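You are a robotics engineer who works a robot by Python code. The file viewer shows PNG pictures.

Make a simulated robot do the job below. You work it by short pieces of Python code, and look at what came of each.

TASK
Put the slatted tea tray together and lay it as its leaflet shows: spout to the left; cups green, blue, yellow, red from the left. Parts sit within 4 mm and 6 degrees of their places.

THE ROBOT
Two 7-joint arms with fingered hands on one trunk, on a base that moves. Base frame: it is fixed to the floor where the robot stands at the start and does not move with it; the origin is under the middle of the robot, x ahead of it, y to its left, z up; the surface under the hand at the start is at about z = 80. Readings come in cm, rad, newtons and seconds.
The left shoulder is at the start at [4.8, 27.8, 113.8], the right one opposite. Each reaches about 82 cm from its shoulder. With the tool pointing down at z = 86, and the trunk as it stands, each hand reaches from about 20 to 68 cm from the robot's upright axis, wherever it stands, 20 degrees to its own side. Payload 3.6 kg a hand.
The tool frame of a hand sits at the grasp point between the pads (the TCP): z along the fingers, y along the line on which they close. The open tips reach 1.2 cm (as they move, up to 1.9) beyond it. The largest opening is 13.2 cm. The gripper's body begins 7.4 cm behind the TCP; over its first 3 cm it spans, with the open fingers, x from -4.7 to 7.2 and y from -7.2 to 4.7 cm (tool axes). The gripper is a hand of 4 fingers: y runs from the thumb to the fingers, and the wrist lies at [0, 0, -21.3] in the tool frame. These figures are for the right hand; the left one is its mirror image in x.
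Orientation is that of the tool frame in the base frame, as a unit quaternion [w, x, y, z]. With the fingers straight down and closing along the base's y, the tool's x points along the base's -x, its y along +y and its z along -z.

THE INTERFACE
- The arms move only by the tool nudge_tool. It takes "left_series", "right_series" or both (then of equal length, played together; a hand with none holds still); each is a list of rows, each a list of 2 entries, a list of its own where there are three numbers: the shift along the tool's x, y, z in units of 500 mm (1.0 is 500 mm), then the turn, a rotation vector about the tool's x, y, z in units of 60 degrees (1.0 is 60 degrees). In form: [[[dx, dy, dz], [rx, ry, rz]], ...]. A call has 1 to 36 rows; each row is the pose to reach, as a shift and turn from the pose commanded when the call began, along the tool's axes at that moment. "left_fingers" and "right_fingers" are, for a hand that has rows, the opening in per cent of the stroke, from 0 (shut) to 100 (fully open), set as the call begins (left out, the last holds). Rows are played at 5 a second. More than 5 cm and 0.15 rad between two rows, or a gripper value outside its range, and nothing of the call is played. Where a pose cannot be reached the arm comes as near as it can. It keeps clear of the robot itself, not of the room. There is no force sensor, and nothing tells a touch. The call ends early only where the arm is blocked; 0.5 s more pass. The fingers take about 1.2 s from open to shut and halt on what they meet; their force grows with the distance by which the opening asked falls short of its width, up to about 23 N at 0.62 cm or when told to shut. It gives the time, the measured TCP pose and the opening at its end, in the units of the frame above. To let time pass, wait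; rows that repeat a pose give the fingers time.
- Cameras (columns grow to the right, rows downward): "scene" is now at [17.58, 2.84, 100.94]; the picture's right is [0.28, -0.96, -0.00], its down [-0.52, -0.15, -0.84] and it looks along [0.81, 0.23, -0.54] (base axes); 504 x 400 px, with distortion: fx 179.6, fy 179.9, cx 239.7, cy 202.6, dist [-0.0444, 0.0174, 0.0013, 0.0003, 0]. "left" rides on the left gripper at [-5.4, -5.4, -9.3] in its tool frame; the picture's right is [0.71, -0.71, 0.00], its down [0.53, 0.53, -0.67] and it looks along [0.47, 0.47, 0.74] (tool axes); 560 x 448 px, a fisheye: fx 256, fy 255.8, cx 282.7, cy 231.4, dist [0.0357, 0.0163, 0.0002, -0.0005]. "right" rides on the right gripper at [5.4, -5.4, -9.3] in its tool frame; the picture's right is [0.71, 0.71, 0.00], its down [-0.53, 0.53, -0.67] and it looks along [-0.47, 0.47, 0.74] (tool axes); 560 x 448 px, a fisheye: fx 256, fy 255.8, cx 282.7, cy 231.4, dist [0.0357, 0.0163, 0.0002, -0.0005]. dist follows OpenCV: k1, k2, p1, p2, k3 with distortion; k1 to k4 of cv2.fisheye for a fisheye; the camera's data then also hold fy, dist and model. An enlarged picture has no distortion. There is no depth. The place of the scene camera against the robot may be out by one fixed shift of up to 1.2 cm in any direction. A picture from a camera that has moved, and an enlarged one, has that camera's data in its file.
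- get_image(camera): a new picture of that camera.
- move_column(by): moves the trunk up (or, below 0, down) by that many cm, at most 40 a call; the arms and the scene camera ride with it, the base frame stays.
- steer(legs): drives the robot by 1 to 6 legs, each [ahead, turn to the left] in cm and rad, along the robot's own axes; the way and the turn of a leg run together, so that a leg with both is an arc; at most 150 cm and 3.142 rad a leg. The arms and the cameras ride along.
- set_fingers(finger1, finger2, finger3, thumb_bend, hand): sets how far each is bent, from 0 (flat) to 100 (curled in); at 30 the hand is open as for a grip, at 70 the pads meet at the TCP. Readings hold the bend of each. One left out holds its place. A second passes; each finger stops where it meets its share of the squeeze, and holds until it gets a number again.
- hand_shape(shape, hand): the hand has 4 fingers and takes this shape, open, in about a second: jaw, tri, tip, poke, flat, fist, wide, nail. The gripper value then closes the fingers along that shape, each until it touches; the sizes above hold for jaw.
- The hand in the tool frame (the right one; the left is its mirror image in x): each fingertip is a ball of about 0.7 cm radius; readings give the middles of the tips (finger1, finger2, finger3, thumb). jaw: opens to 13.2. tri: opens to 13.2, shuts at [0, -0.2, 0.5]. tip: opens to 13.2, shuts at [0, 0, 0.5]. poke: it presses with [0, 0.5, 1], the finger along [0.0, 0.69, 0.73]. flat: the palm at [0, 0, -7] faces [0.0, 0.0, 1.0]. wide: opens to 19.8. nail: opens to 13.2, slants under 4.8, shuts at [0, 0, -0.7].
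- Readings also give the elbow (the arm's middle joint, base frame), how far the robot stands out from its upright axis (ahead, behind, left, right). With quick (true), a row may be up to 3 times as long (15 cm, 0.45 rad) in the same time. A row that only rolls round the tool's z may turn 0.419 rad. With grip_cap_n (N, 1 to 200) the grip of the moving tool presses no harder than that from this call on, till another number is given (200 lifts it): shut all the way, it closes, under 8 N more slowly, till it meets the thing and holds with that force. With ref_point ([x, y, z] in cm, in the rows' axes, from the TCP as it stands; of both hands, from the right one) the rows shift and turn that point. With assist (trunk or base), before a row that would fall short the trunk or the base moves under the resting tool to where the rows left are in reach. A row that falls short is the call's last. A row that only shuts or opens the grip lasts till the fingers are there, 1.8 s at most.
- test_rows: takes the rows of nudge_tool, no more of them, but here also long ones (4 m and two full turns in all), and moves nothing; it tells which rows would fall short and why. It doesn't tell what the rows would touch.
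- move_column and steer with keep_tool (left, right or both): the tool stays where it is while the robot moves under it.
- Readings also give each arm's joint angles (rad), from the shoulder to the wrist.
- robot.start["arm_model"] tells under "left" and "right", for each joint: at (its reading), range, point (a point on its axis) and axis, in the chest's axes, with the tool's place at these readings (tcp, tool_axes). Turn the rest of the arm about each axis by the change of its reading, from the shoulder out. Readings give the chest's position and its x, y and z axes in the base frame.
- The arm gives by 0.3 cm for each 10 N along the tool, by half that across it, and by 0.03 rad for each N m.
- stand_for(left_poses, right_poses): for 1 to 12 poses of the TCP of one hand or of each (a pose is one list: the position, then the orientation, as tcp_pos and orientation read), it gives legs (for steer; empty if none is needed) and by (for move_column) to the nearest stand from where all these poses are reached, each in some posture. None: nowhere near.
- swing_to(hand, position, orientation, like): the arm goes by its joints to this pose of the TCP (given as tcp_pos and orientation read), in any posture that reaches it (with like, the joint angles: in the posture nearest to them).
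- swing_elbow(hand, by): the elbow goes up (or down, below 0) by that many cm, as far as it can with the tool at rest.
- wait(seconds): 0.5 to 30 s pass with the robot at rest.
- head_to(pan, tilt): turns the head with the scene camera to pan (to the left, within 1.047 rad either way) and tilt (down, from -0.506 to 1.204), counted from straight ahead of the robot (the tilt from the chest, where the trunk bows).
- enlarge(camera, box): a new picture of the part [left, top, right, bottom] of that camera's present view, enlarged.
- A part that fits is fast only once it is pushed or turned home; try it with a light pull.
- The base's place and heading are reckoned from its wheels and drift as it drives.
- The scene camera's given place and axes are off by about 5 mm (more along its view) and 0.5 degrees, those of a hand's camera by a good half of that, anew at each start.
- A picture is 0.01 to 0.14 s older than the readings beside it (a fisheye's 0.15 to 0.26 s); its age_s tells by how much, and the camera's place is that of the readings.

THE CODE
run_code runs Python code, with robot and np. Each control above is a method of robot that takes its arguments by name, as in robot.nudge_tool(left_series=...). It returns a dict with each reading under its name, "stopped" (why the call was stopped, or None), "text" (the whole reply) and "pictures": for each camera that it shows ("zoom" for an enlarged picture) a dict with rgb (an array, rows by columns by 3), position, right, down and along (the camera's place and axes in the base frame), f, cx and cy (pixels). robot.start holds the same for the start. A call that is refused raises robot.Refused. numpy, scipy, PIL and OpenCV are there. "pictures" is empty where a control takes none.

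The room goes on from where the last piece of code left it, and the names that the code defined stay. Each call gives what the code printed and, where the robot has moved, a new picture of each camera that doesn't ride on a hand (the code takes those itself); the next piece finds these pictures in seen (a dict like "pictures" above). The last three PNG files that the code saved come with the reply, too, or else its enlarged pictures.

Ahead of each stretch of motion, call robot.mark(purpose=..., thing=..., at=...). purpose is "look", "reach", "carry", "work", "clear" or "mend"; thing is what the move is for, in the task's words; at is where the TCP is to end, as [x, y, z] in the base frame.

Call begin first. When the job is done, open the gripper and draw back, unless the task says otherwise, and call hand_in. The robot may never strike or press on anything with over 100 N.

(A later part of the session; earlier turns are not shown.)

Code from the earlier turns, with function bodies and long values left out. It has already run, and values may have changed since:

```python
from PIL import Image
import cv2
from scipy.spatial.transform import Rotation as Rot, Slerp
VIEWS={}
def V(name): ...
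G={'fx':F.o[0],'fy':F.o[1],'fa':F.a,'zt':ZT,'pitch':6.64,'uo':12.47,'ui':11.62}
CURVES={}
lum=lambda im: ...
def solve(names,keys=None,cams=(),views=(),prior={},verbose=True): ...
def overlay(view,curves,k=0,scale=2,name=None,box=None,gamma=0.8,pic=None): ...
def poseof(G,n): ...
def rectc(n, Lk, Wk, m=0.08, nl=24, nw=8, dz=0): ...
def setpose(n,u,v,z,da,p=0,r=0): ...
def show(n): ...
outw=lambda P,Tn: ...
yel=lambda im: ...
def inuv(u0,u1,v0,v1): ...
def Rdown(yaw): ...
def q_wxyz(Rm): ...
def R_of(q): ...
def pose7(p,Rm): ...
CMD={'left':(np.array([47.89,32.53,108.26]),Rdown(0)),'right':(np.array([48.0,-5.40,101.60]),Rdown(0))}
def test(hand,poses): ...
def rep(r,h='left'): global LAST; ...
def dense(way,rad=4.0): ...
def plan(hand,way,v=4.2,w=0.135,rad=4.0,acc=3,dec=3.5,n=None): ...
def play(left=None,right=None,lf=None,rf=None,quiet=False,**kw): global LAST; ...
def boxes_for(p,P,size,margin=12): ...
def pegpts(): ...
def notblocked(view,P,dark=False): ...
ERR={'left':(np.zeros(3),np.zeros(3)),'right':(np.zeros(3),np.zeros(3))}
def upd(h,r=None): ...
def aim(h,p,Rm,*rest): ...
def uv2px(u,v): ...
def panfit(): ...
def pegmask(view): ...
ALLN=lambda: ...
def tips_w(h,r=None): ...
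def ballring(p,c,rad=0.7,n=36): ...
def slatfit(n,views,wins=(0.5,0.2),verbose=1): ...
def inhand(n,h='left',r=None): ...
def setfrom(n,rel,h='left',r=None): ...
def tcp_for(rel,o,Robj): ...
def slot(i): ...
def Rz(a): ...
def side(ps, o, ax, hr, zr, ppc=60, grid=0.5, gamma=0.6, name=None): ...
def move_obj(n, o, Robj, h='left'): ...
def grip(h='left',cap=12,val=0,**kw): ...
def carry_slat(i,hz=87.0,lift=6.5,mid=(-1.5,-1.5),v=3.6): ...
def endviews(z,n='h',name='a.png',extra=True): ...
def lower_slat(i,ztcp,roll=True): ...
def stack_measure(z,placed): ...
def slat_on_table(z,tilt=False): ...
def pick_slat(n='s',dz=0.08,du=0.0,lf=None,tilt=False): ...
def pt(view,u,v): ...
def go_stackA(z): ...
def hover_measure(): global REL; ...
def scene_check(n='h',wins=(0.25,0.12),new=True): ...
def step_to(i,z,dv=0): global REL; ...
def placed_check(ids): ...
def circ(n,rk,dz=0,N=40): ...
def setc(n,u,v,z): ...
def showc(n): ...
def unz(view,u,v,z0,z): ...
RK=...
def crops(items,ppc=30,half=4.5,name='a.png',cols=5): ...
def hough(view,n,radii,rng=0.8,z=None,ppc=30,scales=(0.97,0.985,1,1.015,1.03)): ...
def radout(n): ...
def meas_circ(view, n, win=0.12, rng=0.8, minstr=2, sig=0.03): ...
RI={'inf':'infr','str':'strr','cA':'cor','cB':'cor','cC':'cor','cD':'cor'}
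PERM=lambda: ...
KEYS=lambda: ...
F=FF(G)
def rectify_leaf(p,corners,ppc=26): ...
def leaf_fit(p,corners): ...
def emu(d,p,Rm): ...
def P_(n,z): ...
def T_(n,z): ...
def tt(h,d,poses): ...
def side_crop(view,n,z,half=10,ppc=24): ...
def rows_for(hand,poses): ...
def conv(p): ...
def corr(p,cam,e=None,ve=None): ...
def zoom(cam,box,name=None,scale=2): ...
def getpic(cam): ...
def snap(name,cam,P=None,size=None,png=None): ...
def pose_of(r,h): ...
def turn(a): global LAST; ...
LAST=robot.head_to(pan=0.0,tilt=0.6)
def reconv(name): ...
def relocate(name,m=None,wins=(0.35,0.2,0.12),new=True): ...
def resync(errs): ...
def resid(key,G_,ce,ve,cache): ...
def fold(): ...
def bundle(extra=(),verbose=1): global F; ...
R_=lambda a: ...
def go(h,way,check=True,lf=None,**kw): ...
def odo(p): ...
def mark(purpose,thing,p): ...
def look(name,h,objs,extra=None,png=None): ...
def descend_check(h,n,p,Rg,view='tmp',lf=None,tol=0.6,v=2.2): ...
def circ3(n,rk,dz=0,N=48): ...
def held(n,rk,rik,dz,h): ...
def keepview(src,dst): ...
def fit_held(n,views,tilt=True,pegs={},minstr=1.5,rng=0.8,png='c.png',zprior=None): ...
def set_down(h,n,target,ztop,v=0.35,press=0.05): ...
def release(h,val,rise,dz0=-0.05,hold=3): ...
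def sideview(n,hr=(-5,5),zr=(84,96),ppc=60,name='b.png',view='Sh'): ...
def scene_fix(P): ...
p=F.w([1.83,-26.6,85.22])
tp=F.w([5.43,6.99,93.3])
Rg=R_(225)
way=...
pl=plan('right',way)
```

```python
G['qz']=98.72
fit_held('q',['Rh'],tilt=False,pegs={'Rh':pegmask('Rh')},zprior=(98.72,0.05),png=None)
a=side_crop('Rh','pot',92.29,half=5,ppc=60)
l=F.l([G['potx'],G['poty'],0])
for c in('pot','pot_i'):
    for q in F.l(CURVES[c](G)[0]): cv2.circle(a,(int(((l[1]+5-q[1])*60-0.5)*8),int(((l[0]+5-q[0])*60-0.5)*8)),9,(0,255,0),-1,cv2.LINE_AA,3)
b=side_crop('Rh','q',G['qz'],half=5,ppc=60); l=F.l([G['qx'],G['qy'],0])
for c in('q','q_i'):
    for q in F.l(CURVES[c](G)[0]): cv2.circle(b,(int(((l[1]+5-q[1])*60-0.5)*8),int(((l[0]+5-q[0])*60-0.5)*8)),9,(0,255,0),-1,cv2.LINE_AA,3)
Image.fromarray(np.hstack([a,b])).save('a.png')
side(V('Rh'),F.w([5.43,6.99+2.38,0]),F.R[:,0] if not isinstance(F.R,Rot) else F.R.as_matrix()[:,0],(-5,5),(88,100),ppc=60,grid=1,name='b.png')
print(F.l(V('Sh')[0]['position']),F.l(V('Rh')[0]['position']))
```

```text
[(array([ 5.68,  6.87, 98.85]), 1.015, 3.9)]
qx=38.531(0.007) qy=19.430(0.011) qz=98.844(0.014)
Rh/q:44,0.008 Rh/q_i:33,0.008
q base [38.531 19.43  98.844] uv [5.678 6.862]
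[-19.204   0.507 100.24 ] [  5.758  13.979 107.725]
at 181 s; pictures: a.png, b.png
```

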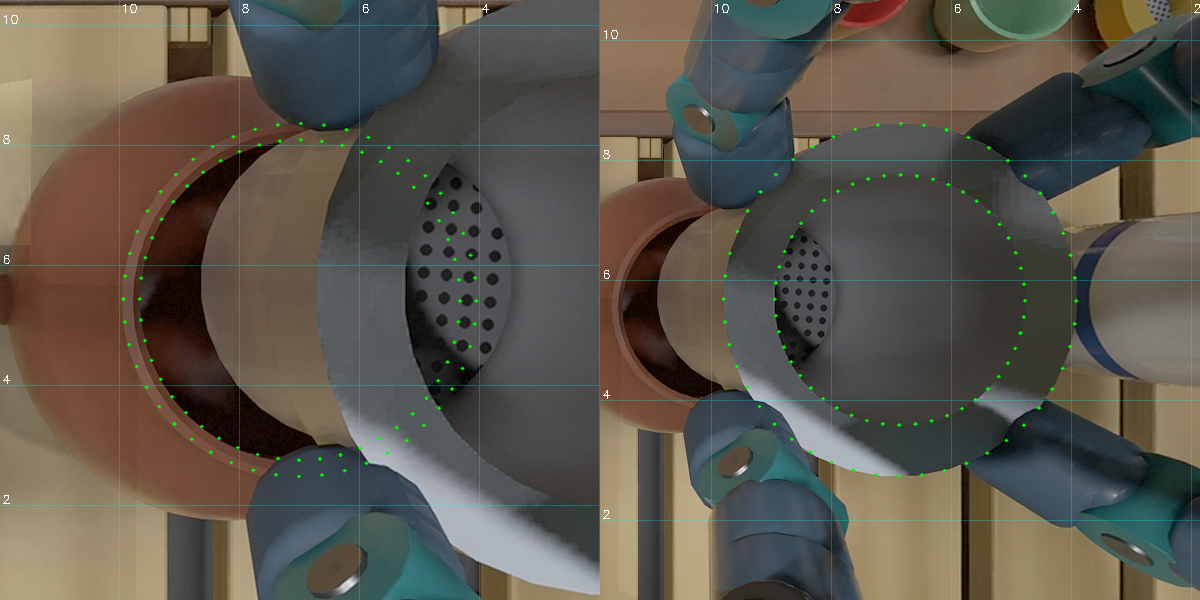

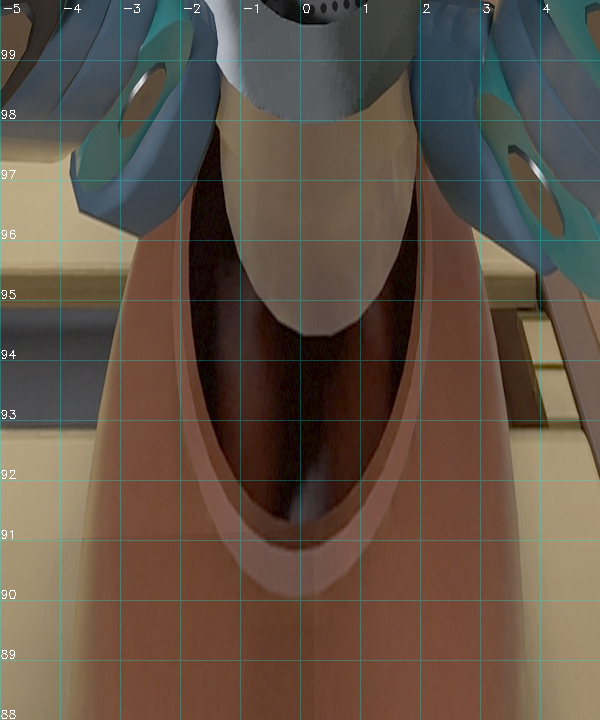

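```python
pc,Rc=CMD['right']; d=F.w([-0.27,0.09,0])-F.w([0,0,0])
pl=plan('right',[(pc+d+[0,0,-0.7],Rc,0.3),(pc+d+[0,0,-5.3],Rc)],v=0.9)
print(np.array([q[0]-pc for q in pl]).round(2))
r=play(right=pl)
p=pose_of(LAST,'right')[0]; G.update(qx=G['qx']+d[0],qy=G['qy']+d[1],qz=93.45)
scene_fix(np.vstack([CURVES['q'](G)[0],CURVES['pot'](G)[0]]))
sideview('pot',hr=(-7,7),zr=(85,97),ppc=60,name='b.png')
```

```text
[[-0.05 -0.   -0.12]
 [-0.2  -0.02 -0.49]
 [-0.28 -0.02 -1.15]
 [-0.28 -0.02 -1.94]
 [-0.28 -0.02 -2.73]
 [-0.28 -0.02 -3.53]
 [-0.28 -0.02 -4.29]
 [-0.28 -0.02 -4.85]
 [-0.28 -0.02 -5.19]
 [-0.28 -0.02 -5.3 ]]
right N=10 t=183.4 pos [38.116 19.44  93.24 ] uv [5.298 7.032] err [-0.062 -0.051  0.36 ] mrad [ 2.9  5.  -3.3] w 5.36 
  tips [[3.18, -0.02, 0.57], [0.03, 3.31, 0.56], [-3.26, 0.03, 0.46], [-0.01, -3.24, 0.55]] bend [55.0, 54.0, 54.0, 54.0] j [1.676, 0.148, -1.267, 1.262, -1.56, 1.573, -1.019] chest [1.36, -0.94, 111.82]
at 183 s; pictures: scene, b.png
```

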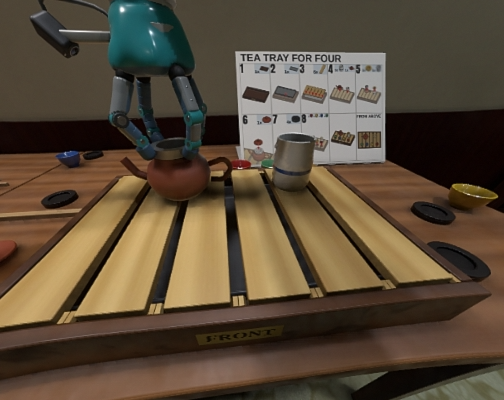

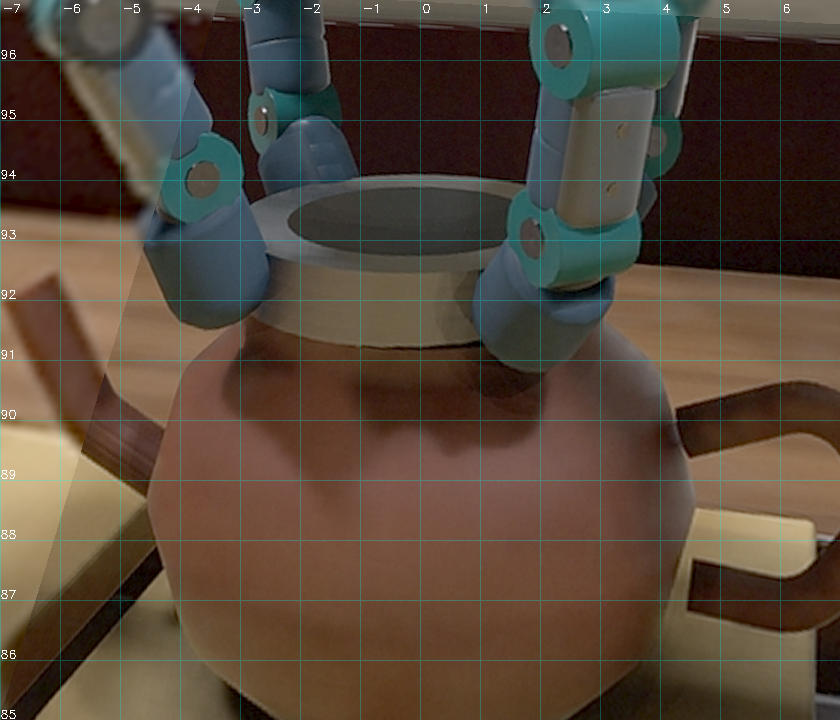

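```python
for yaw in(225,135,45,315):
    Rg=R_(yaw)
    print(yaw,test('right',[aim('right',F.w([5.3,7.0,97.5]),R_(225)),aim('right',F.w([19.89,-19.67,97]),Rg),aim('right',F.w([19.89,-19.67,82.4]),Rg),aim('right',F.w([19.89,-19.67,97]),Rg),aim('right',F.w([5.54,-9.82,97]),Rg),aim('right',F.w([5.54,-9.82,94.5]),Rg)]).split('\n')[0][:300])
for v in VIEWS:
    print(v,end=' ')
im=[side_crop(v,'str',82.58,half=10,ppc=24) for v in ['Rh']]
Image.fromarray(np.hstack(im)).save('a.png')
```

```text
225 every row is in reach
135 every row is in reach
45 every row is in reach
315 right hand would fall short: row 2, 3, 4, 5 (row 2: joint 7 at its end (1 is at the shoulder); short by 3.4 cm and 0.175 rad; another posture of the arm reaches the last pose; with assist the robot looks for a place from which the rows are in reach)
S0 S1 S2 L0 R0 L1 tmp L2 R2 S3 L3 L4 R4 S4 Lh Sh S5 S6 Lt Rt S7 R7 L7 R8 Rh R9
at 183 s; pictures: scene, a.png
```

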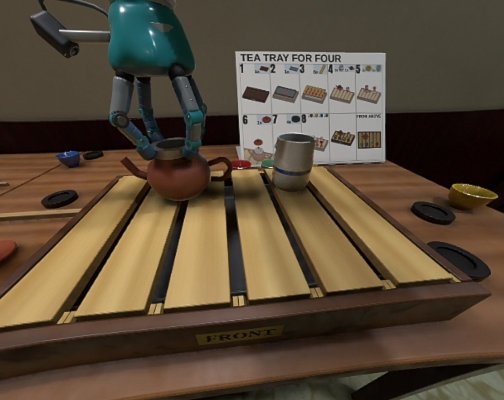

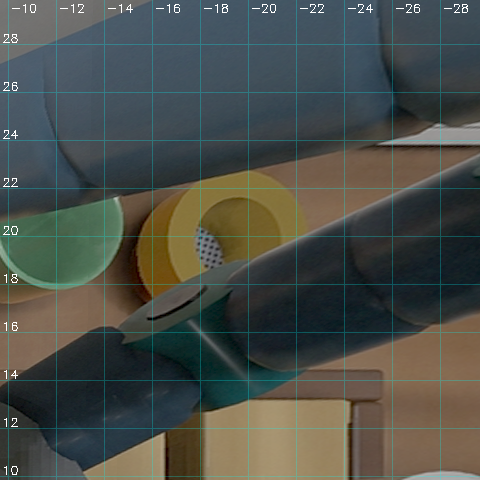

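```python
p=pose_of(LAST,'right')[0]; mark('clear','infuser',p+[0,0,4.3])
release('right',60,0,0.0)
ERR['right']=(np.array([-0.1,-0.03,0.25]),ERR['right'][1])
Rg=R_(225); hp=F.w([19.89,-19.67,86.3]); mark('reach','strainer',P_('str',82.45))
pc,Rc=CMD['right']
way=[(pc+[0,0,4.2],Rc,2.5),aim('right',F.w([19.89,-19.67,96.0]),Rg,6.0),aim('right',hp,Rg)]
pl=plan('right',way); print(np.array([F.l(q[0]) for q in pl]).round(1))
t=test('right',pl); assert t.startswith('every'),t
r=play(right=pl); upd('right')
look('tmp','right',['str'],png='a.png'); print(meas_circ('tmp','str')); showc('str')
```

```text
[[  5.4   7.1  93.5]
 [  5.4   7.   95.5]
 [  6.6   4.8  97. ]
 [  8.5   1.4  96.8]
 [ 10.3  -1.9  96.6]
 [ 12.1  -5.3  96.5]
 [ 14.   -8.7  96.3]
 [ 15.8 -12.   96.1]
 [ 17.7 -15.4  95.9]
 [ 19.3 -18.4  94.3]
 [ 20.  -19.6  90.9]
 [ 20.  -19.7  88.2]
 [ 20.  -19.7  86.6]
 [ 20.  -19.7  86. ]]
right N=14 t=188.4 pos [61.941  0.477 86.26 ] uv [ 19.907 -19.686] err [-0.078 -0.038  0.21 ] mrad [4.6 6.1 4.3] w 7.79 
  tips [[4.61, 0.01, 0.47], [-0.05, 4.54, 0.44], [-4.66, -0.02, 0.48], [-0.03, -4.58, 0.49]] bend [46.0, 46.0, 46.0, 46.0] j [1.443, 0.532, -1.297, 0.976, -1.613, 1.471, -1.745] chest [1.37, -0.93, 111.82]
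(array([ 19.97, -19.6 ,  82.19]), 0.97, 5.6)
str base [61.896  0.492 82.585] uv [ 19.871 -19.654]
at 188 s; pictures: scene, a.png
```

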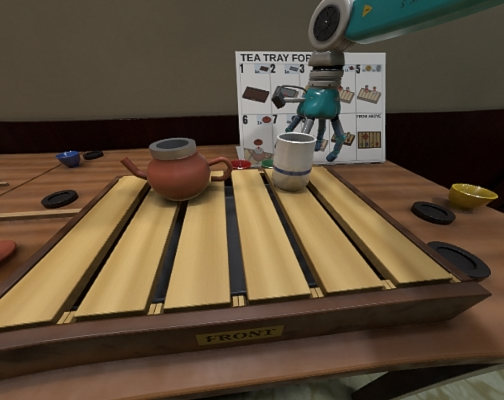

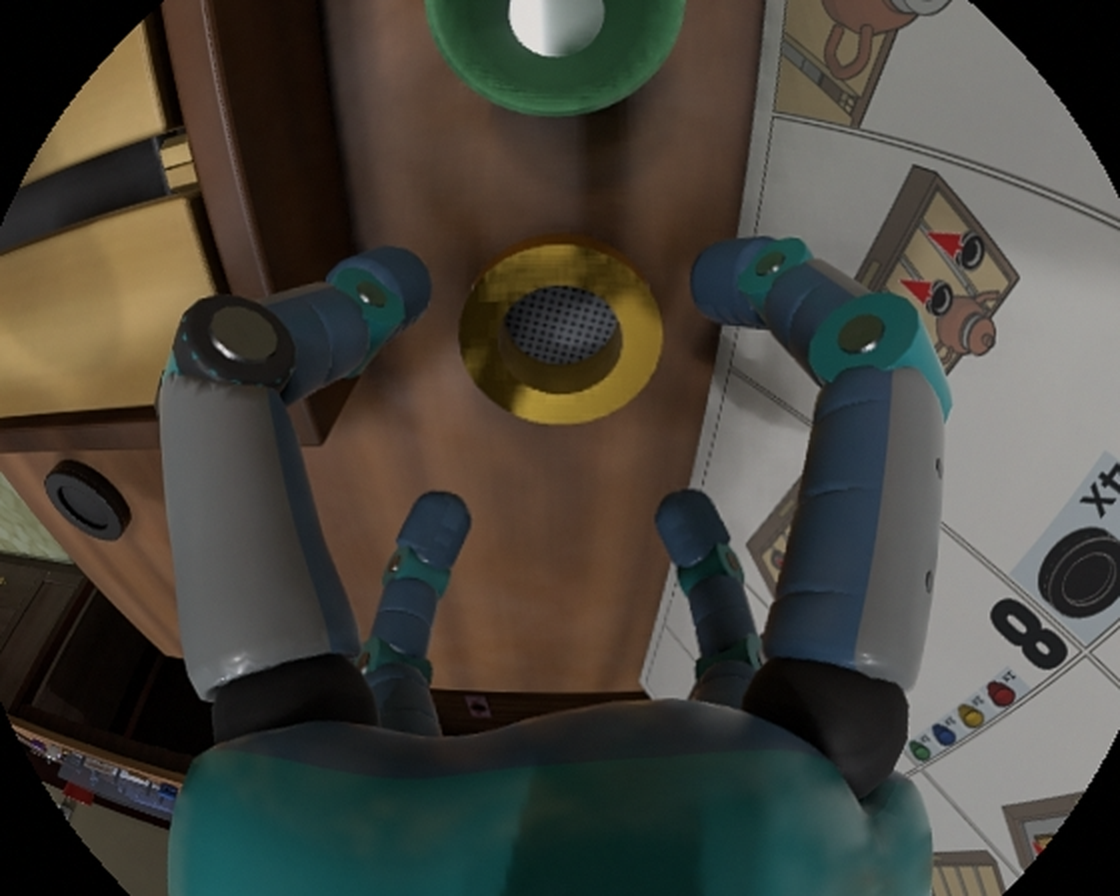

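```python
p=F.w([19.9,-19.65,82.5]); mark('reach','strainer',p)
descend_check('right','str',p,R_(225))
r=grip('right',cap=10)
look('Rh','right',['str'],png='a.png'); print(meas_circ('Rh','str'))
```

```text
right N=5 t=189.7 pos [61.851  0.617 82.54 ] uv [ 19.878 -19.522] err [-0.148  0.071  0.25 ] mrad [6.2 7.2 4.8] w 7.79 
  tips [[4.61, 0.01, 0.47], [-0.05, 4.54, 0.44], [-4.66, -0.02, 0.48], [-0.03, -4.58, 0.49]] bend [46.0, 46.0, 46.0, 46.0] j [1.395, 0.494, -1.318, 0.929, -1.637, 1.412, -1.758] chest [1.37, -0.93, 111.82]
seen [ 19.87 -19.63  82.31] 0.97 5.2
right N=1 t=191.2 pos [61.861  0.587 82.55 ] uv [ 19.876 -19.553] err [-0.138  0.041  0.26 ] mrad [6.2 7.2 3.2] w 5.48 
  tips [[3.34, -0.01, 0.53], [0.01, 3.44, 0.51], [-3.44, -0.01, 0.51], [0.06, -3.28, 0.48]] bend [54.0, 53.0, 53.0, 53.0] j [1.395, 0.496, -1.318, 0.929, -1.637, 1.412, -1.758] chest [1.38, -0.94, 111.82]
(array([ 19.9 , -19.66,  82.45]), 0.985, 5.5)
at 191 s; pictures: scene, a.png
```

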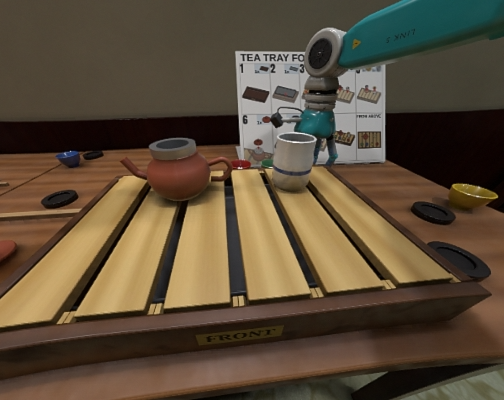

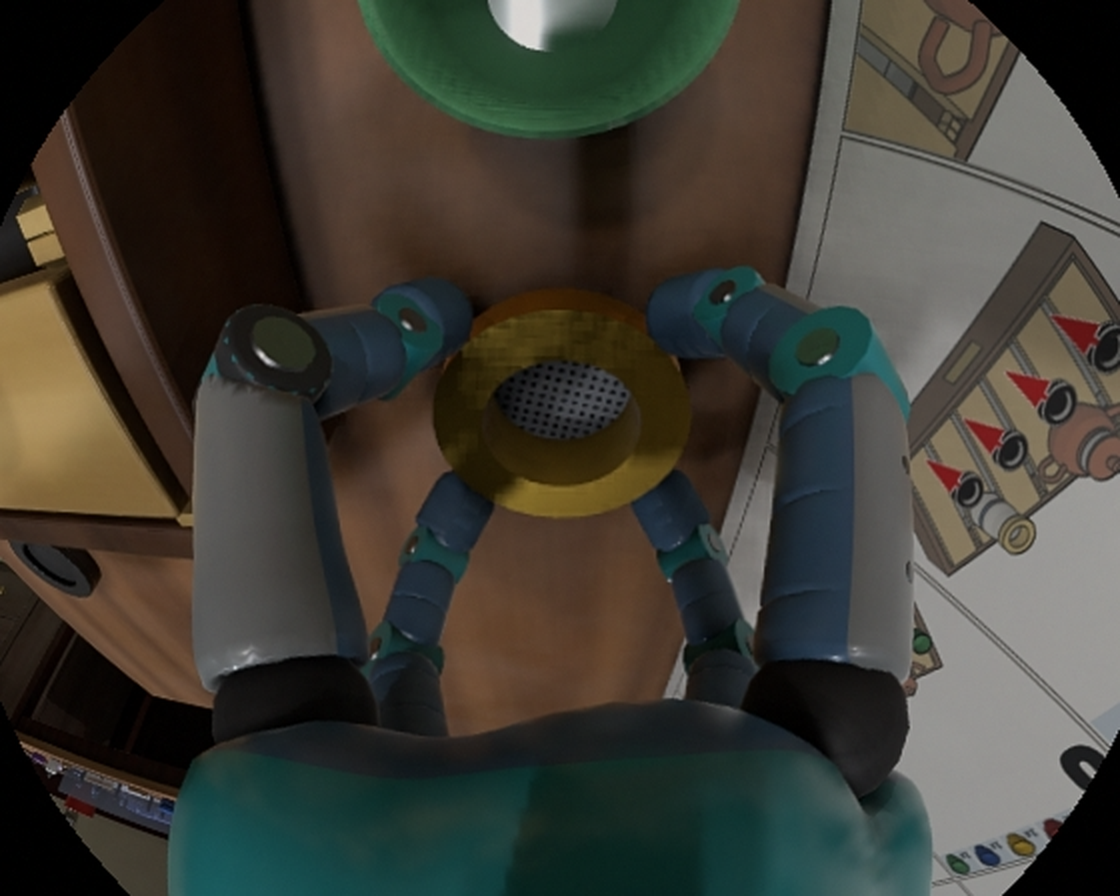

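```python
mark('carry','strainer',F.w([5.54,-9.82,94.65]))
Rg=R_(225); ERR['right']=(np.array([-0.03,0.0,0.25]),ERR['right'][1])
pc,Rc=CMD['right']
way=[(pc+[0,0,15.0],Rc,5.0),aim('right',F.w([5.54,-9.82,97.6]),Rg,1.0),aim('right',F.w([5.54,-9.82,96.9]),Rg)]
pl=plan('right',way); print(np.array([F.l(q[0]) for q in pl]).round(1))
t=test('right',pl); assert t.startswith('every'),t
r=play(right=pl); upd('right')
held('q','strR','strr',0.1,'right')
G.update(pitx=F.w([5.54,-9.82,0])[0],pity=F.w([5.54,-9.82,0])[1],pitz=93.54,pittx=0.,pitty=0.)
CURVES['pit']=circ3('pit','pitR'); CURVES['pit_i']=circ3('pit','pitr'); RK['pit']='pitR'; RI['pit']='pitr'
look('Rh','right',['q','pit'],pegpts())
scene_fix(np.vstack([CURVES['q'](G)[0],CURVES['pit'](G)[0]]))
sideview('pit',hr=(-6,6),zr=(89,100),ppc=70,name='b.png')
print(pegmask('Rh'))
fit_held('q',['Rh'],tilt=False,pegs={'Rh':pegmask('Rh')},zprior=(G['qz'],0.1),png=None)
def pair(view,ns,name='a.png',half=5,ppc=60):
    ims=[]
    for n in ns:
        a=side_crop(view,n,G[n+'z'],half=half,ppc=ppc); l=F.l([G[n+'x'],G[n+'y'],0])
        for c in(n,n+'_i'):
            if c in CURVES:
                for q in F.l(CURVES[c](G)[0]): cv2.circle(a,(int(((l[1]+half-q[1])*ppc-0.5)*8),int(((l[0]+half-q[0])*ppc-0.5)*8)),9,(0,255,0),-1,cv2.LINE_AA,3)
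        ims.append(a)
    Image.fromarray(np.hstack(ims)).save(name)
pair('Rh',['pit','q'])
```

```text
[[ 20.  -19.6  83. ]
 [ 20.  -19.6  85. ]
 [ 20.  -19.6  88.3]
 [ 20.  -19.6  92.3]
 [ 19.  -19.   96. ]
 [ 15.9 -16.9  97.3]
 [ 12.6 -14.6  97.3]
 [  9.5 -12.5  97.3]
 [  7.1 -10.9  97.3]
 [  5.7  -9.9  97.2]
 [  5.6  -9.8  96.6]]
right N=11 t=193.9 pos [44.73   3.861 96.86 ] uv [ 5.355 -9.892] err [-0.173 -0.138  0.21 ] mrad [1.2 3.9 3.6] w 5.48 
  tips [[3.34, -0.01, 0.53], [0.01, 3.44, 0.51], [-3.44, -0.01, 0.51], [0.06, -3.28, 0.48]] bend [54.0, 54.0, 54.0, 53.0] j [1.585, 0.667, -1.213, 1.709, -1.485, 1.632, -1.089] chest [1.37, -0.94, 111.82]
[False  True  True False False False  True  True False False]
[(array([ 5.56, -9.95, 97.09]), 1.015, 5.1)]
qx=44.929(0.006) qy=3.891(0.011) qz=97.115(0.014)
Rh/q:45,0.007 Rh/q_i:46,0.007
q base [44.929  3.891 97.115] uv [ 5.55  -9.942]
at 194 s; pictures: scene, b.png, a.png
```

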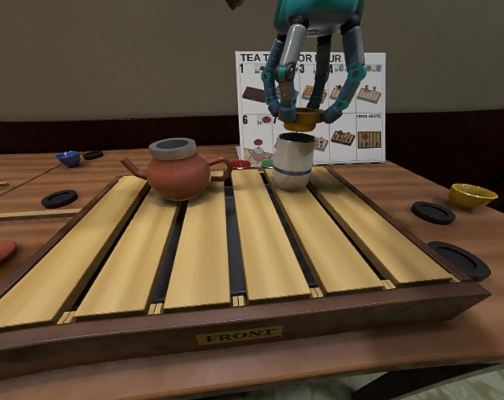

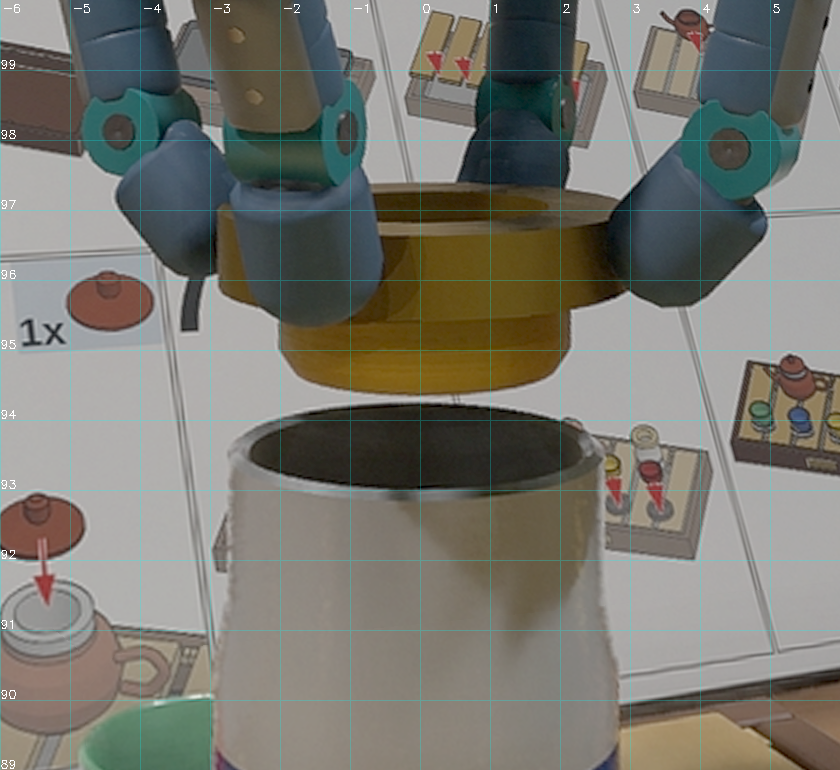

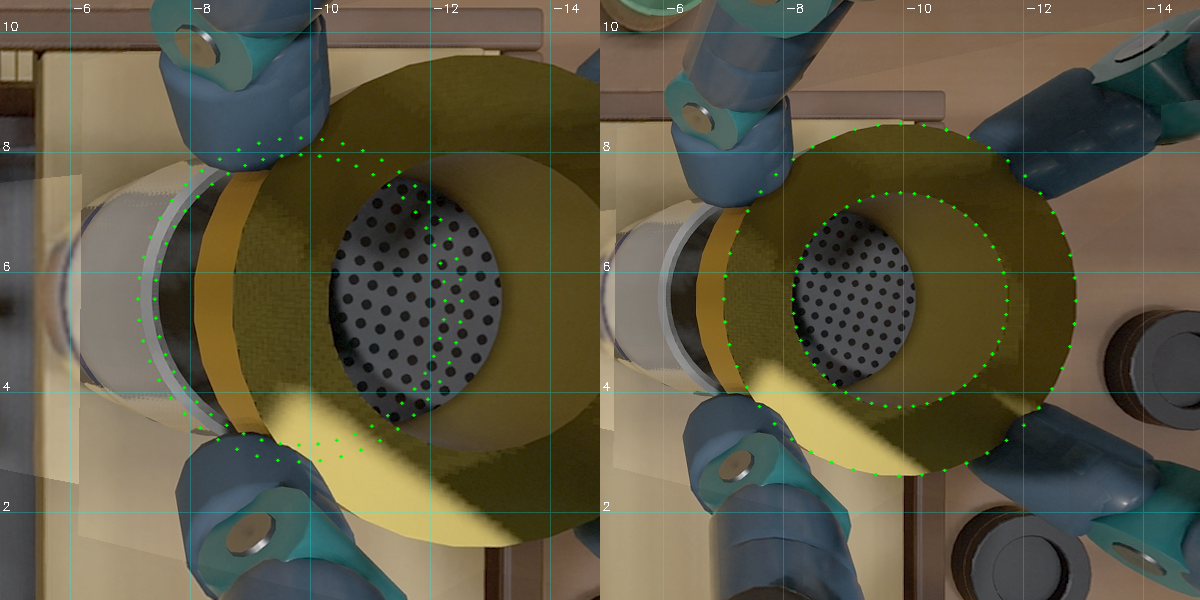

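```python
pc,Rc=CMD['right']; d=F.w([0.03,0.1,0])-F.w([0,0,0])
pl=plan('right',[(pc+d+[0,0,-0.7],Rc,0.3),(pc+d+[0,0,-2.38],Rc)],v=0.6)
r=play(right=pl)
G.update(qx=G['qx']+d[0],qy=G['qy']+d[1],qz=94.7)
scene_fix(np.vstack([CURVES['q'](G)[0],CURVES['pit'](G)[0]]))
sideview('pit',hr=(-6,6),zr=(85,98),ppc=60,name='b.png')
# lid, from the waiting left hand
look('Lh','left',['lid'],png=None); print(meas_circ('Lh','lid')); showc('lid')
pair('Lh',['lid'])
print(CMD['left'][0],F.l(CMD['left'][0]),ERR['left'],LAST['left_fingertips'])
```

```text
right N=8 t=196.0 pos [44.63   4.091 94.69 ] uv [ 5.352 -9.641] err [-0.262 -0.012  0.42 ] mrad [1.2 3.9 5.3] w 5.48 
  tips [[3.34, -0.01, 0.53], [0.01, 3.44, 0.51], [-3.44, -0.01, 0.51], [0.06, -3.28, 0.48]] bend [54.0, 54.0, 54.0, 53.0] j [1.548, 0.651, -1.239, 1.712, -1.525, 1.599, -1.086] chest [1.36, -0.94, 111.82]
(array([-0.73, 33.34, 81.29]), 1, 4.6)
lid base [22.436 41.349 81.289] uv [-0.659 33.307]
[22.993 39.943 95.8  ] [-0.691 31.795 95.8  ] (array([-0.143,  0.102,  0.16 ]), array([-0.003,  0.001, -0.005])) [[-8.1, 0.03, 0.17], [0.04, 3.83, 0.55], [8.37, 0.04, 0.01], [0.01, -3.32, 0.61]]
at 196 s; pictures: scene, b.png, a.png
```

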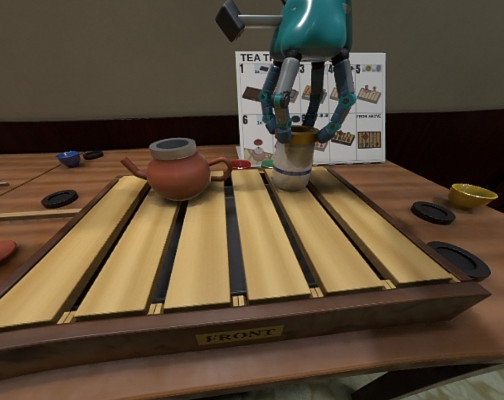

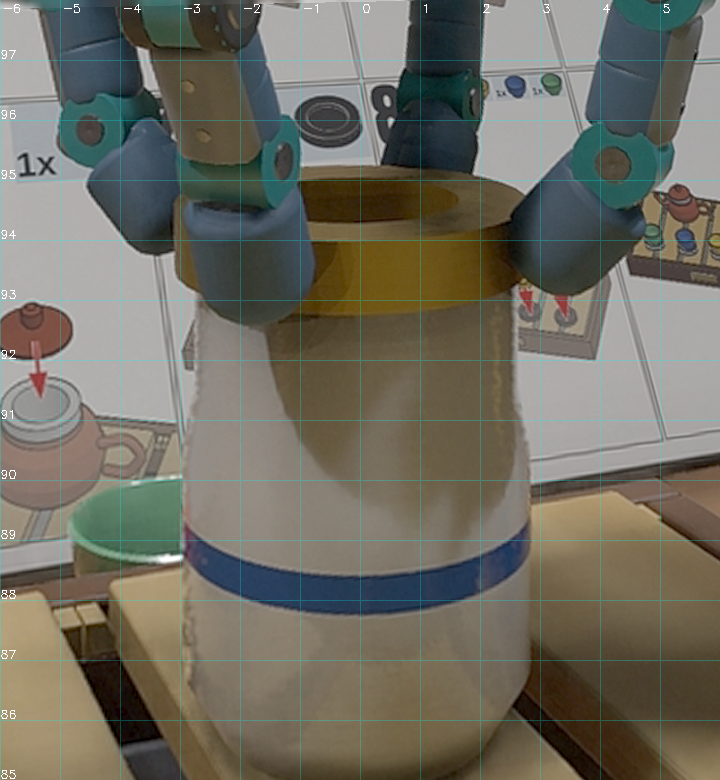

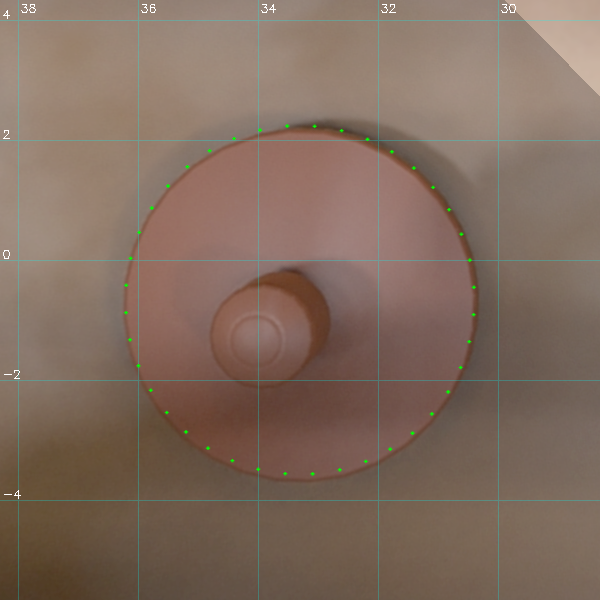

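```python
ims=[]
for v in ['S0','S1','S2','S3','S4','S5','S6','S7','L0','L1','L2','L3','L4','L7','Lt','Lh']:
    try:
        im=sideview('lid',hr=(-4,4),zr=(79,86),ppc=35,name=None,view=v)
        cam=F.l(V(v)[0]['position']); 
        cv2.putText(im,v+str(np.round(cam)),(3,235),0,0.5,(255,255,255),1); ims.append(im)
    except Exception as e: print(v,e)
while len(ims)%4: ims.append(np.zeros_like(ims[0]))
Image.fromarray(np.vstack([np.hstack(ims[i:i+4]) for i in range(0,len(ims),4)])).save('a.png')
```

```text
S0 'lid'
S1 'lid'
S2 'lid'
S3 'lid'
S4 'lid'
S5 'lid'
S6 'lid'
S7 'lid'
L0 'lid'
L1 'lid'
L2 'lid'
L3 'lid'
L4 'lid'
L7 'lid'
Lt 'lid'
Lh 'lid'
Traceback (most recent call last):
  File "code103", line 9, in <module>
    Image.fromarray(np.vstack([np.hstack(ims[i:i+4]) for i in range(0,len(ims),4)])).save('a.png')
                    ~~~~~~~~~^^^^^^^^^^^^^^^^^^^^^^^^^^^^^^^^^^^^^^^^^^^^^^^^^^^^^^
ValueError: need at least one array to concatenate
at 196 s; pictures: none, as the robot has not moved
```

```python
def sv(n,view,hr=(-4,4),zr=(79,86),ppc=35,name=None,grid=1):
    c=np.array([G[n+'x'],G[n+'y'],0]); cam=V(view)[0]['position']; ax=np.cross(c-cam*[1,1,0],[0,0,1]); ax/=np.linalg.norm(ax)
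    return side(V(view),c,ax,hr,zr,ppc=ppc,grid=grid,name=name)
ims=[]
for v in ['S0','S1','S2','S3','S4','S5','S6','S7','L0','L1','L2','L3','L4','L7','Lt','Lh']:
    im=sv('lid',v).copy(); cam=F.l(V(v)[0]['position']); 
    cv2.putText(im,v+str(np.round(cam)),(3,235),0,0.5,(255,255,255),1); ims.append(im)
Image.fromarray(np.vstack([np.hstack(ims[i:i+4]) for i in range(0,len(ims),4)])).save('a.png')
```

```text
at 196 s; pictures: a.png
```

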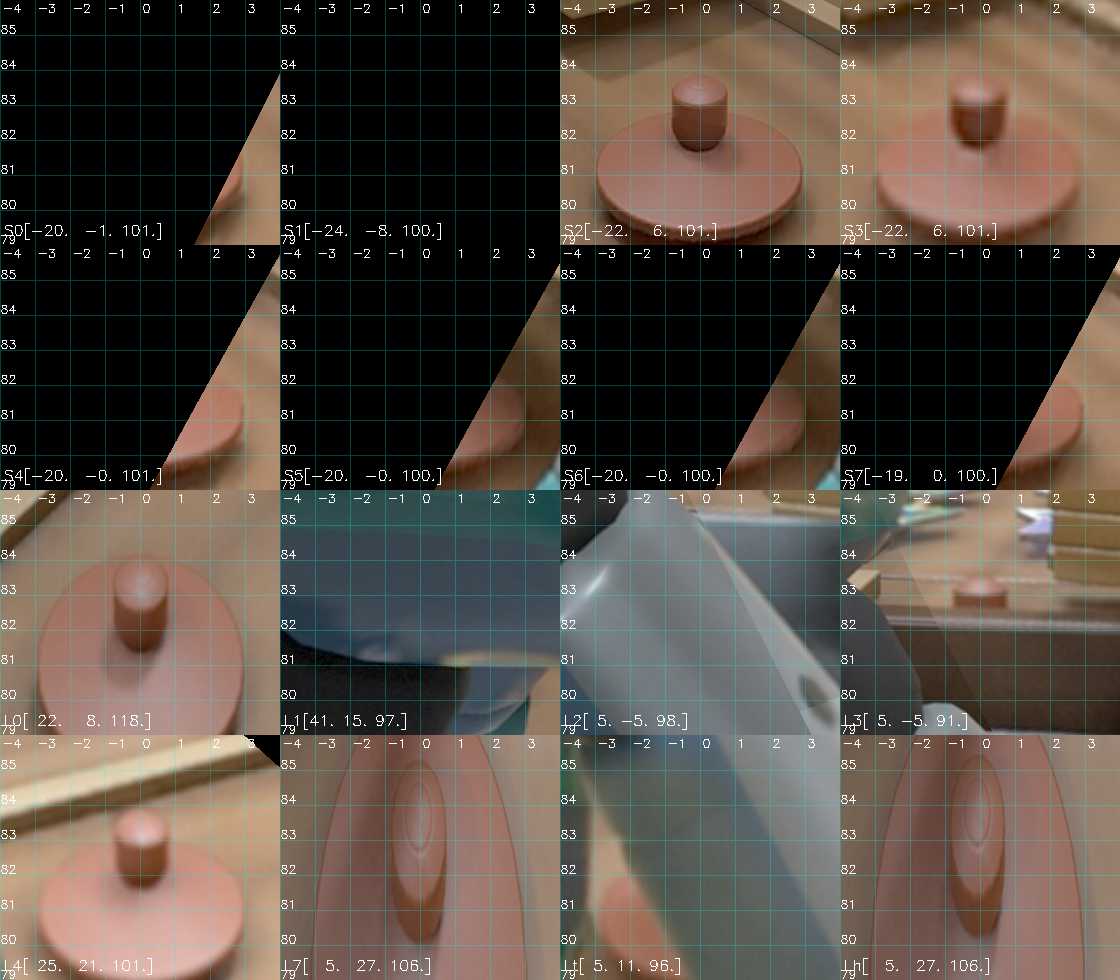

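```python
def ok(h,poses):
    t=test(h,poses).split('\n')[0]
    return 'ok' if t.startswith('every') else t[t.find('short:'):][:95]
for n in ['cB','cA']:
  for yaw in(225,180,135,90):
    Rg=R_(yaw); print('right',n,yaw,ok('right',[aim('right',F.w([5.4,-9.8,99]),R_(225)),aim('right',P_(n,96),Rg),aim('right',P_(n,81.3),Rg),aim('right',P_(n,90),Rg)]))
for n in ['red','yel','blu','grn']:
  for yaw in(270,225,180,135,90,45):
    Rg=R_(yaw); print('right',n,yaw,ok('right',[aim('right',F.w([5.4,-9.8,99]),R_(225)),aim('right',P_('cB',93),Rg),aim('right',T_(n,93),Rg),aim('right',T_(n,87.1),Rg)]))
for yaw in(0,45,-45,90,135,-90):
    Rg=R_(yaw); print('left lid',yaw,ok('left',[aim('left',P_('lid',83.1),Rg),aim('left',P_('lid',98),Rg),aim('left',T_('pot',98),Rg),aim('left',T_('pot',95.8),Rg)]),'| cC',ok('left',[aim('left',P_('cC',81.3),Rg),aim('left',P_('cC',90),Rg),aim('left',T_('grn',90),Rg),aim('left',T_('grn',87.1),Rg)]))
print((CMD['left'][1]*R_(0).inv()).as_rotvec())
```

```text
right cB 225 ok
right cB 180 ok
right cB 135 ok
right cB 90 ok
right cA 225 ok
right cA 180 ok
right cA 135 ok
right cA 90 ok
right red 270 ok
right red 225 ok
right red 180 ok
right red 135 ok
right red 90 ok
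right red 45 ok
right yel 270 ok
right yel 225 ok
right yel 180 ok
right yel 135 ok
right yel 90 ok
right yel 45 ok
right blu 270 ok
right blu 225 ok
right blu 180 ok
right blu 135 ok
right blu 90 ok
right blu 45 ok
right grn 270 short: row 4 (row 4: the arm would meet the robot's body; short by 3.7 cm and 0.0 rad; the last
right grn 225 ok
right grn 180 ok
right grn 135 ok
right grn 90 ok
right grn 45 short: row 3 (row 3: the arm would meet the robot's body; short by 0.3 cm and 0.0 rad; another 
left lid 0 ok | cC ok
left lid 45 ok | cC ok
left lid -45 ok | cC ok
left lid 90 ok | cC ok
left lid 135 ok | cC ok
left lid -90 ok | cC ok
[0.002 0.001 0.004]
at 196 s; pictures: scene
```

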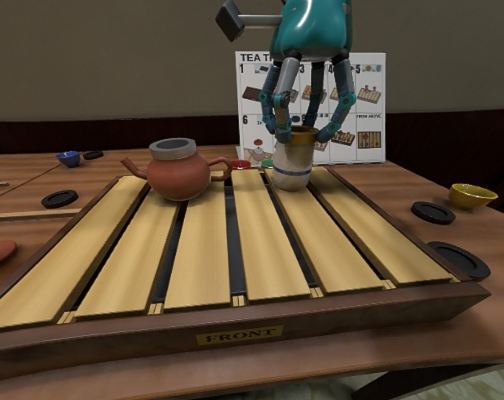

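```python
Rg=R_(225); hp=P_('cB',85.0); mark('clear','strainer',hp)
release('right',60,0,0.1)
ERR['right']=(np.array([-0.12,-0.03,0.23]),ERR['right'][1])
pc,Rc=CMD['right']
way=[(pc+[0,0,3.5],Rc,2.0),aim('right',P_('cB',97.0),Rg,6.0),aim('right',hp,Rg)]
pl=plan('right',way); print(np.array([F.l(q[0]) for q in pl]).round(1))
t=test('right',pl); assert t.startswith('every'),t
r=play(right=pl); upd('right')
mark('reach','lid',F.w([-0.7,33.33,83.1]))
rep(robot.hand_shape(shape='jaw',hand='left'))
go('left',[aim('left',F.w([-0.7,33.33,90]),R_(-45),3.0),aim('left',F.w([-0.7,33.33,86.3]),R_(-45))],lf=30)
look('Lh','left',['lid'],png='a.png'); print(meas_circ('Lh','lid'))
look('Rh','right',['cB'],png='b.png'); print(meas_circ('Rh','cB')); showc('cB')
```

```text
[[  5.6  -9.7  95.1]
 [  5.4 -10.   97.1]
 [  3.7 -12.6  97.7]
 [  1.5 -15.9  97.5]
 [ -0.8 -19.3  97.3]
 [ -3.  -22.6  97.1]
 [ -5.3 -25.9  96.5]
 [ -6.8 -28.3  93.8]
 [ -7.1 -28.7  89.9]
 [ -7.1 -28.7  87.1]
 [ -7.1 -28.7  85.3]
 [ -7.1 -28.7  84.8]]
right N=12 t=199.9 pos [ 40.397 -18.22   85.03 ] uv [ -7.202 -28.565] err [-0.137  0.068  0.26 ] mrad [-1.  -0.   2.4] w 7.83 
  tips [[4.65, 0.04, 0.54], [-0.01, 4.66, 0.51], [-4.58, -0.02, 0.53], [-0.06, -4.63, 0.5]] bend [46.0, 46.0, 46.0, 46.0] j [1.079, 1.3, -1.211, 2.328, -1.756, 1.405, -1.185] chest [1.34, -0.95, 111.82]
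t 200.8 stopped None left [22.85, 40.09, 95.93] [-0.001, -0.198, 0.98, -0.001] w 12.67 bend [30.0, 31.0, 30.0, 32.0] 
 tips [[-7.25, 0.03, 0.53], [0.07, 7.12, 0.64], [7.35, -0.01, 0.54], [-0.01, -7.07, 0.64]] 
 j [1.047, 1.522, -0.822, 2.314, -1.41, 1.59, -0.412] chest [1.35, -0.95, 111.82] base [0.43, -1.08, 0.298]
left N=10 t=203.2 pos [22.309 41.325 86.32 ] uv [-0.785 33.334] err [-0.223  0.073  0.18 ] mrad [-2.9 -0.8 -6.1] w 4.0 
  tips [[-2.28, 0.07, 0.4], [-0.05, 2.3, 0.43], [2.3, -0.05, 0.4], [0.01, -2.55, 0.3]] bend [61.0, 61.0, 61.0, 57.0] j [0.817, 1.468, -0.92, 2.299, -1.695, 1.428, -1.23] chest [1.36, -0.95, 111.82]
(array([-0.59, 33.25, 81.07]), 0.985, 4.1)
(array([ -7.16, -28.8 ,  81.33]), 1, 4.5)
cB base [ 40.414 -18.318  81.334] uv [ -7.224 -28.662]
at 203 s; pictures: scene, a.png, b.png
```

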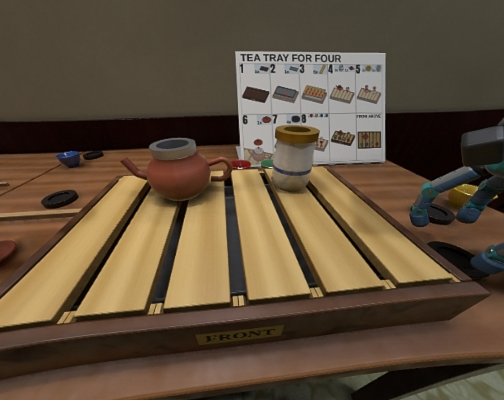

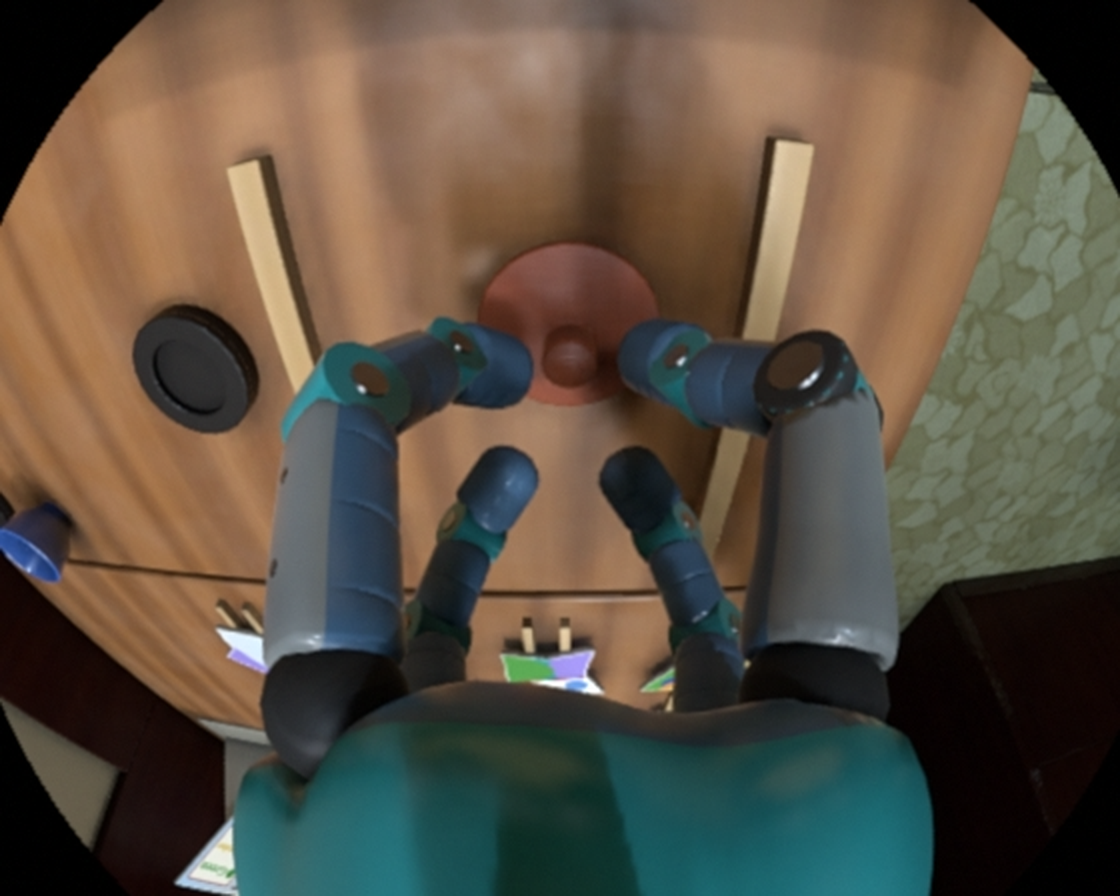

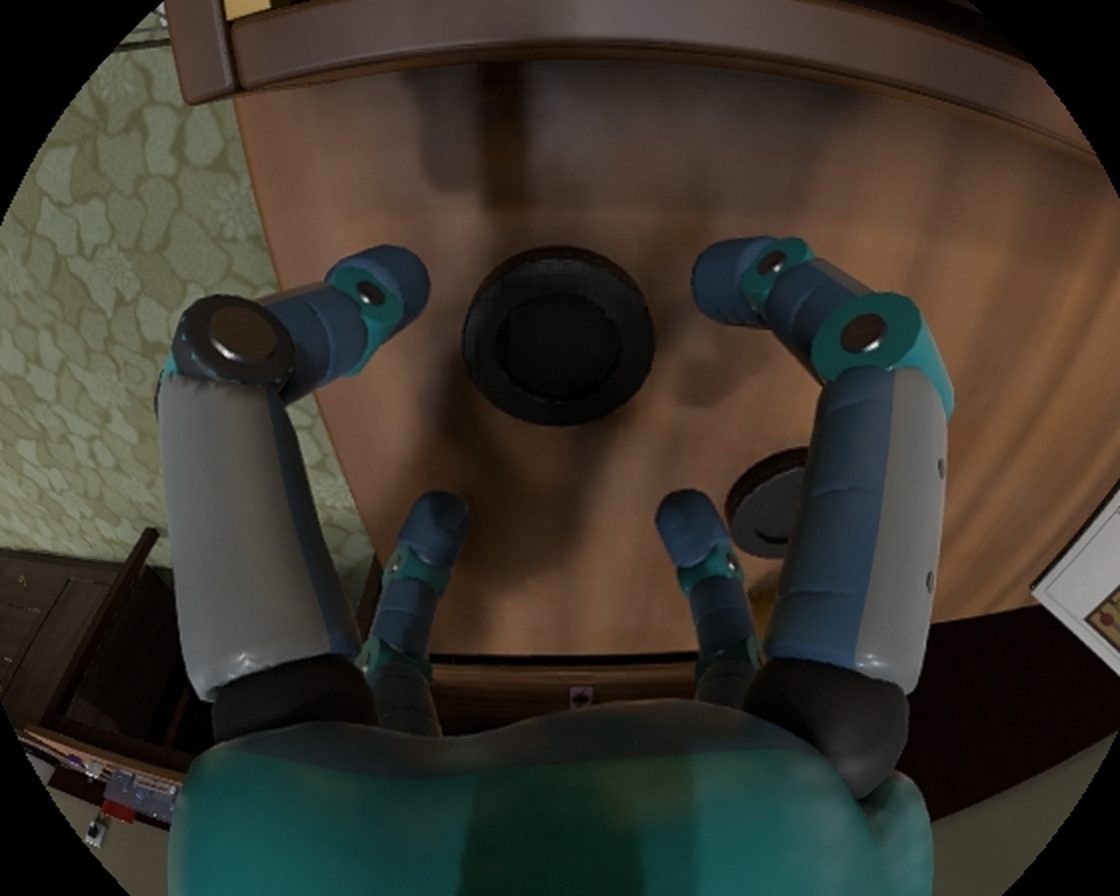

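```python
p=F.w([-0.66,33.3,83.05]); mark('reach','lid',p)
descend_check('left','lid',p,R_(-45))
r=grip('left',cap=7)
look('Lh','left',['lid'],png='a.png'); print(meas_circ('Lh','lid'))
```

```text
left N=5 t=204.7 pos [22.389 41.355 83.02 ] uv [-0.7   33.331] err [-0.272  0.086  0.15 ] mrad [-3.7 -4.7 -7.1] w 4.14 
  tips [[-2.63, 0.0, 0.6], [-0.02, 2.6, 0.55], [2.63, 0.03, 0.52], [0.02, -2.72, 0.44]] bend [58.0, 58.0, 58.0, 57.0] j [0.766, 1.421, -0.962, 2.267, -1.787, 1.389, -1.227] chest [1.35, -0.95, 111.82]
seen [-0.79 33.26 81.46] 1.015 4.2
left N=1 t=206.4 pos [22.379 41.375 83.02 ] uv [-0.701 33.353] err [-0.282  0.106  0.15 ] mrad [-3.7 -4.7 -7.1] w 1.35 
  tips [[-1.08, 0.03, 0.61], [-0.03, 1.12, 0.51], [1.41, -0.06, 0.5], [-0.03, -1.39, 0.49]] bend [68.0, 67.0, 66.0, 65.0] j [0.766, 1.421, -0.962, 2.267, -1.787, 1.389, -1.227] chest [1.35, -0.94, 111.82]
(array([-0.87, 33.37, 80.94]), 0.97, 3.1)
at 206 s; pictures: scene, a.png
```

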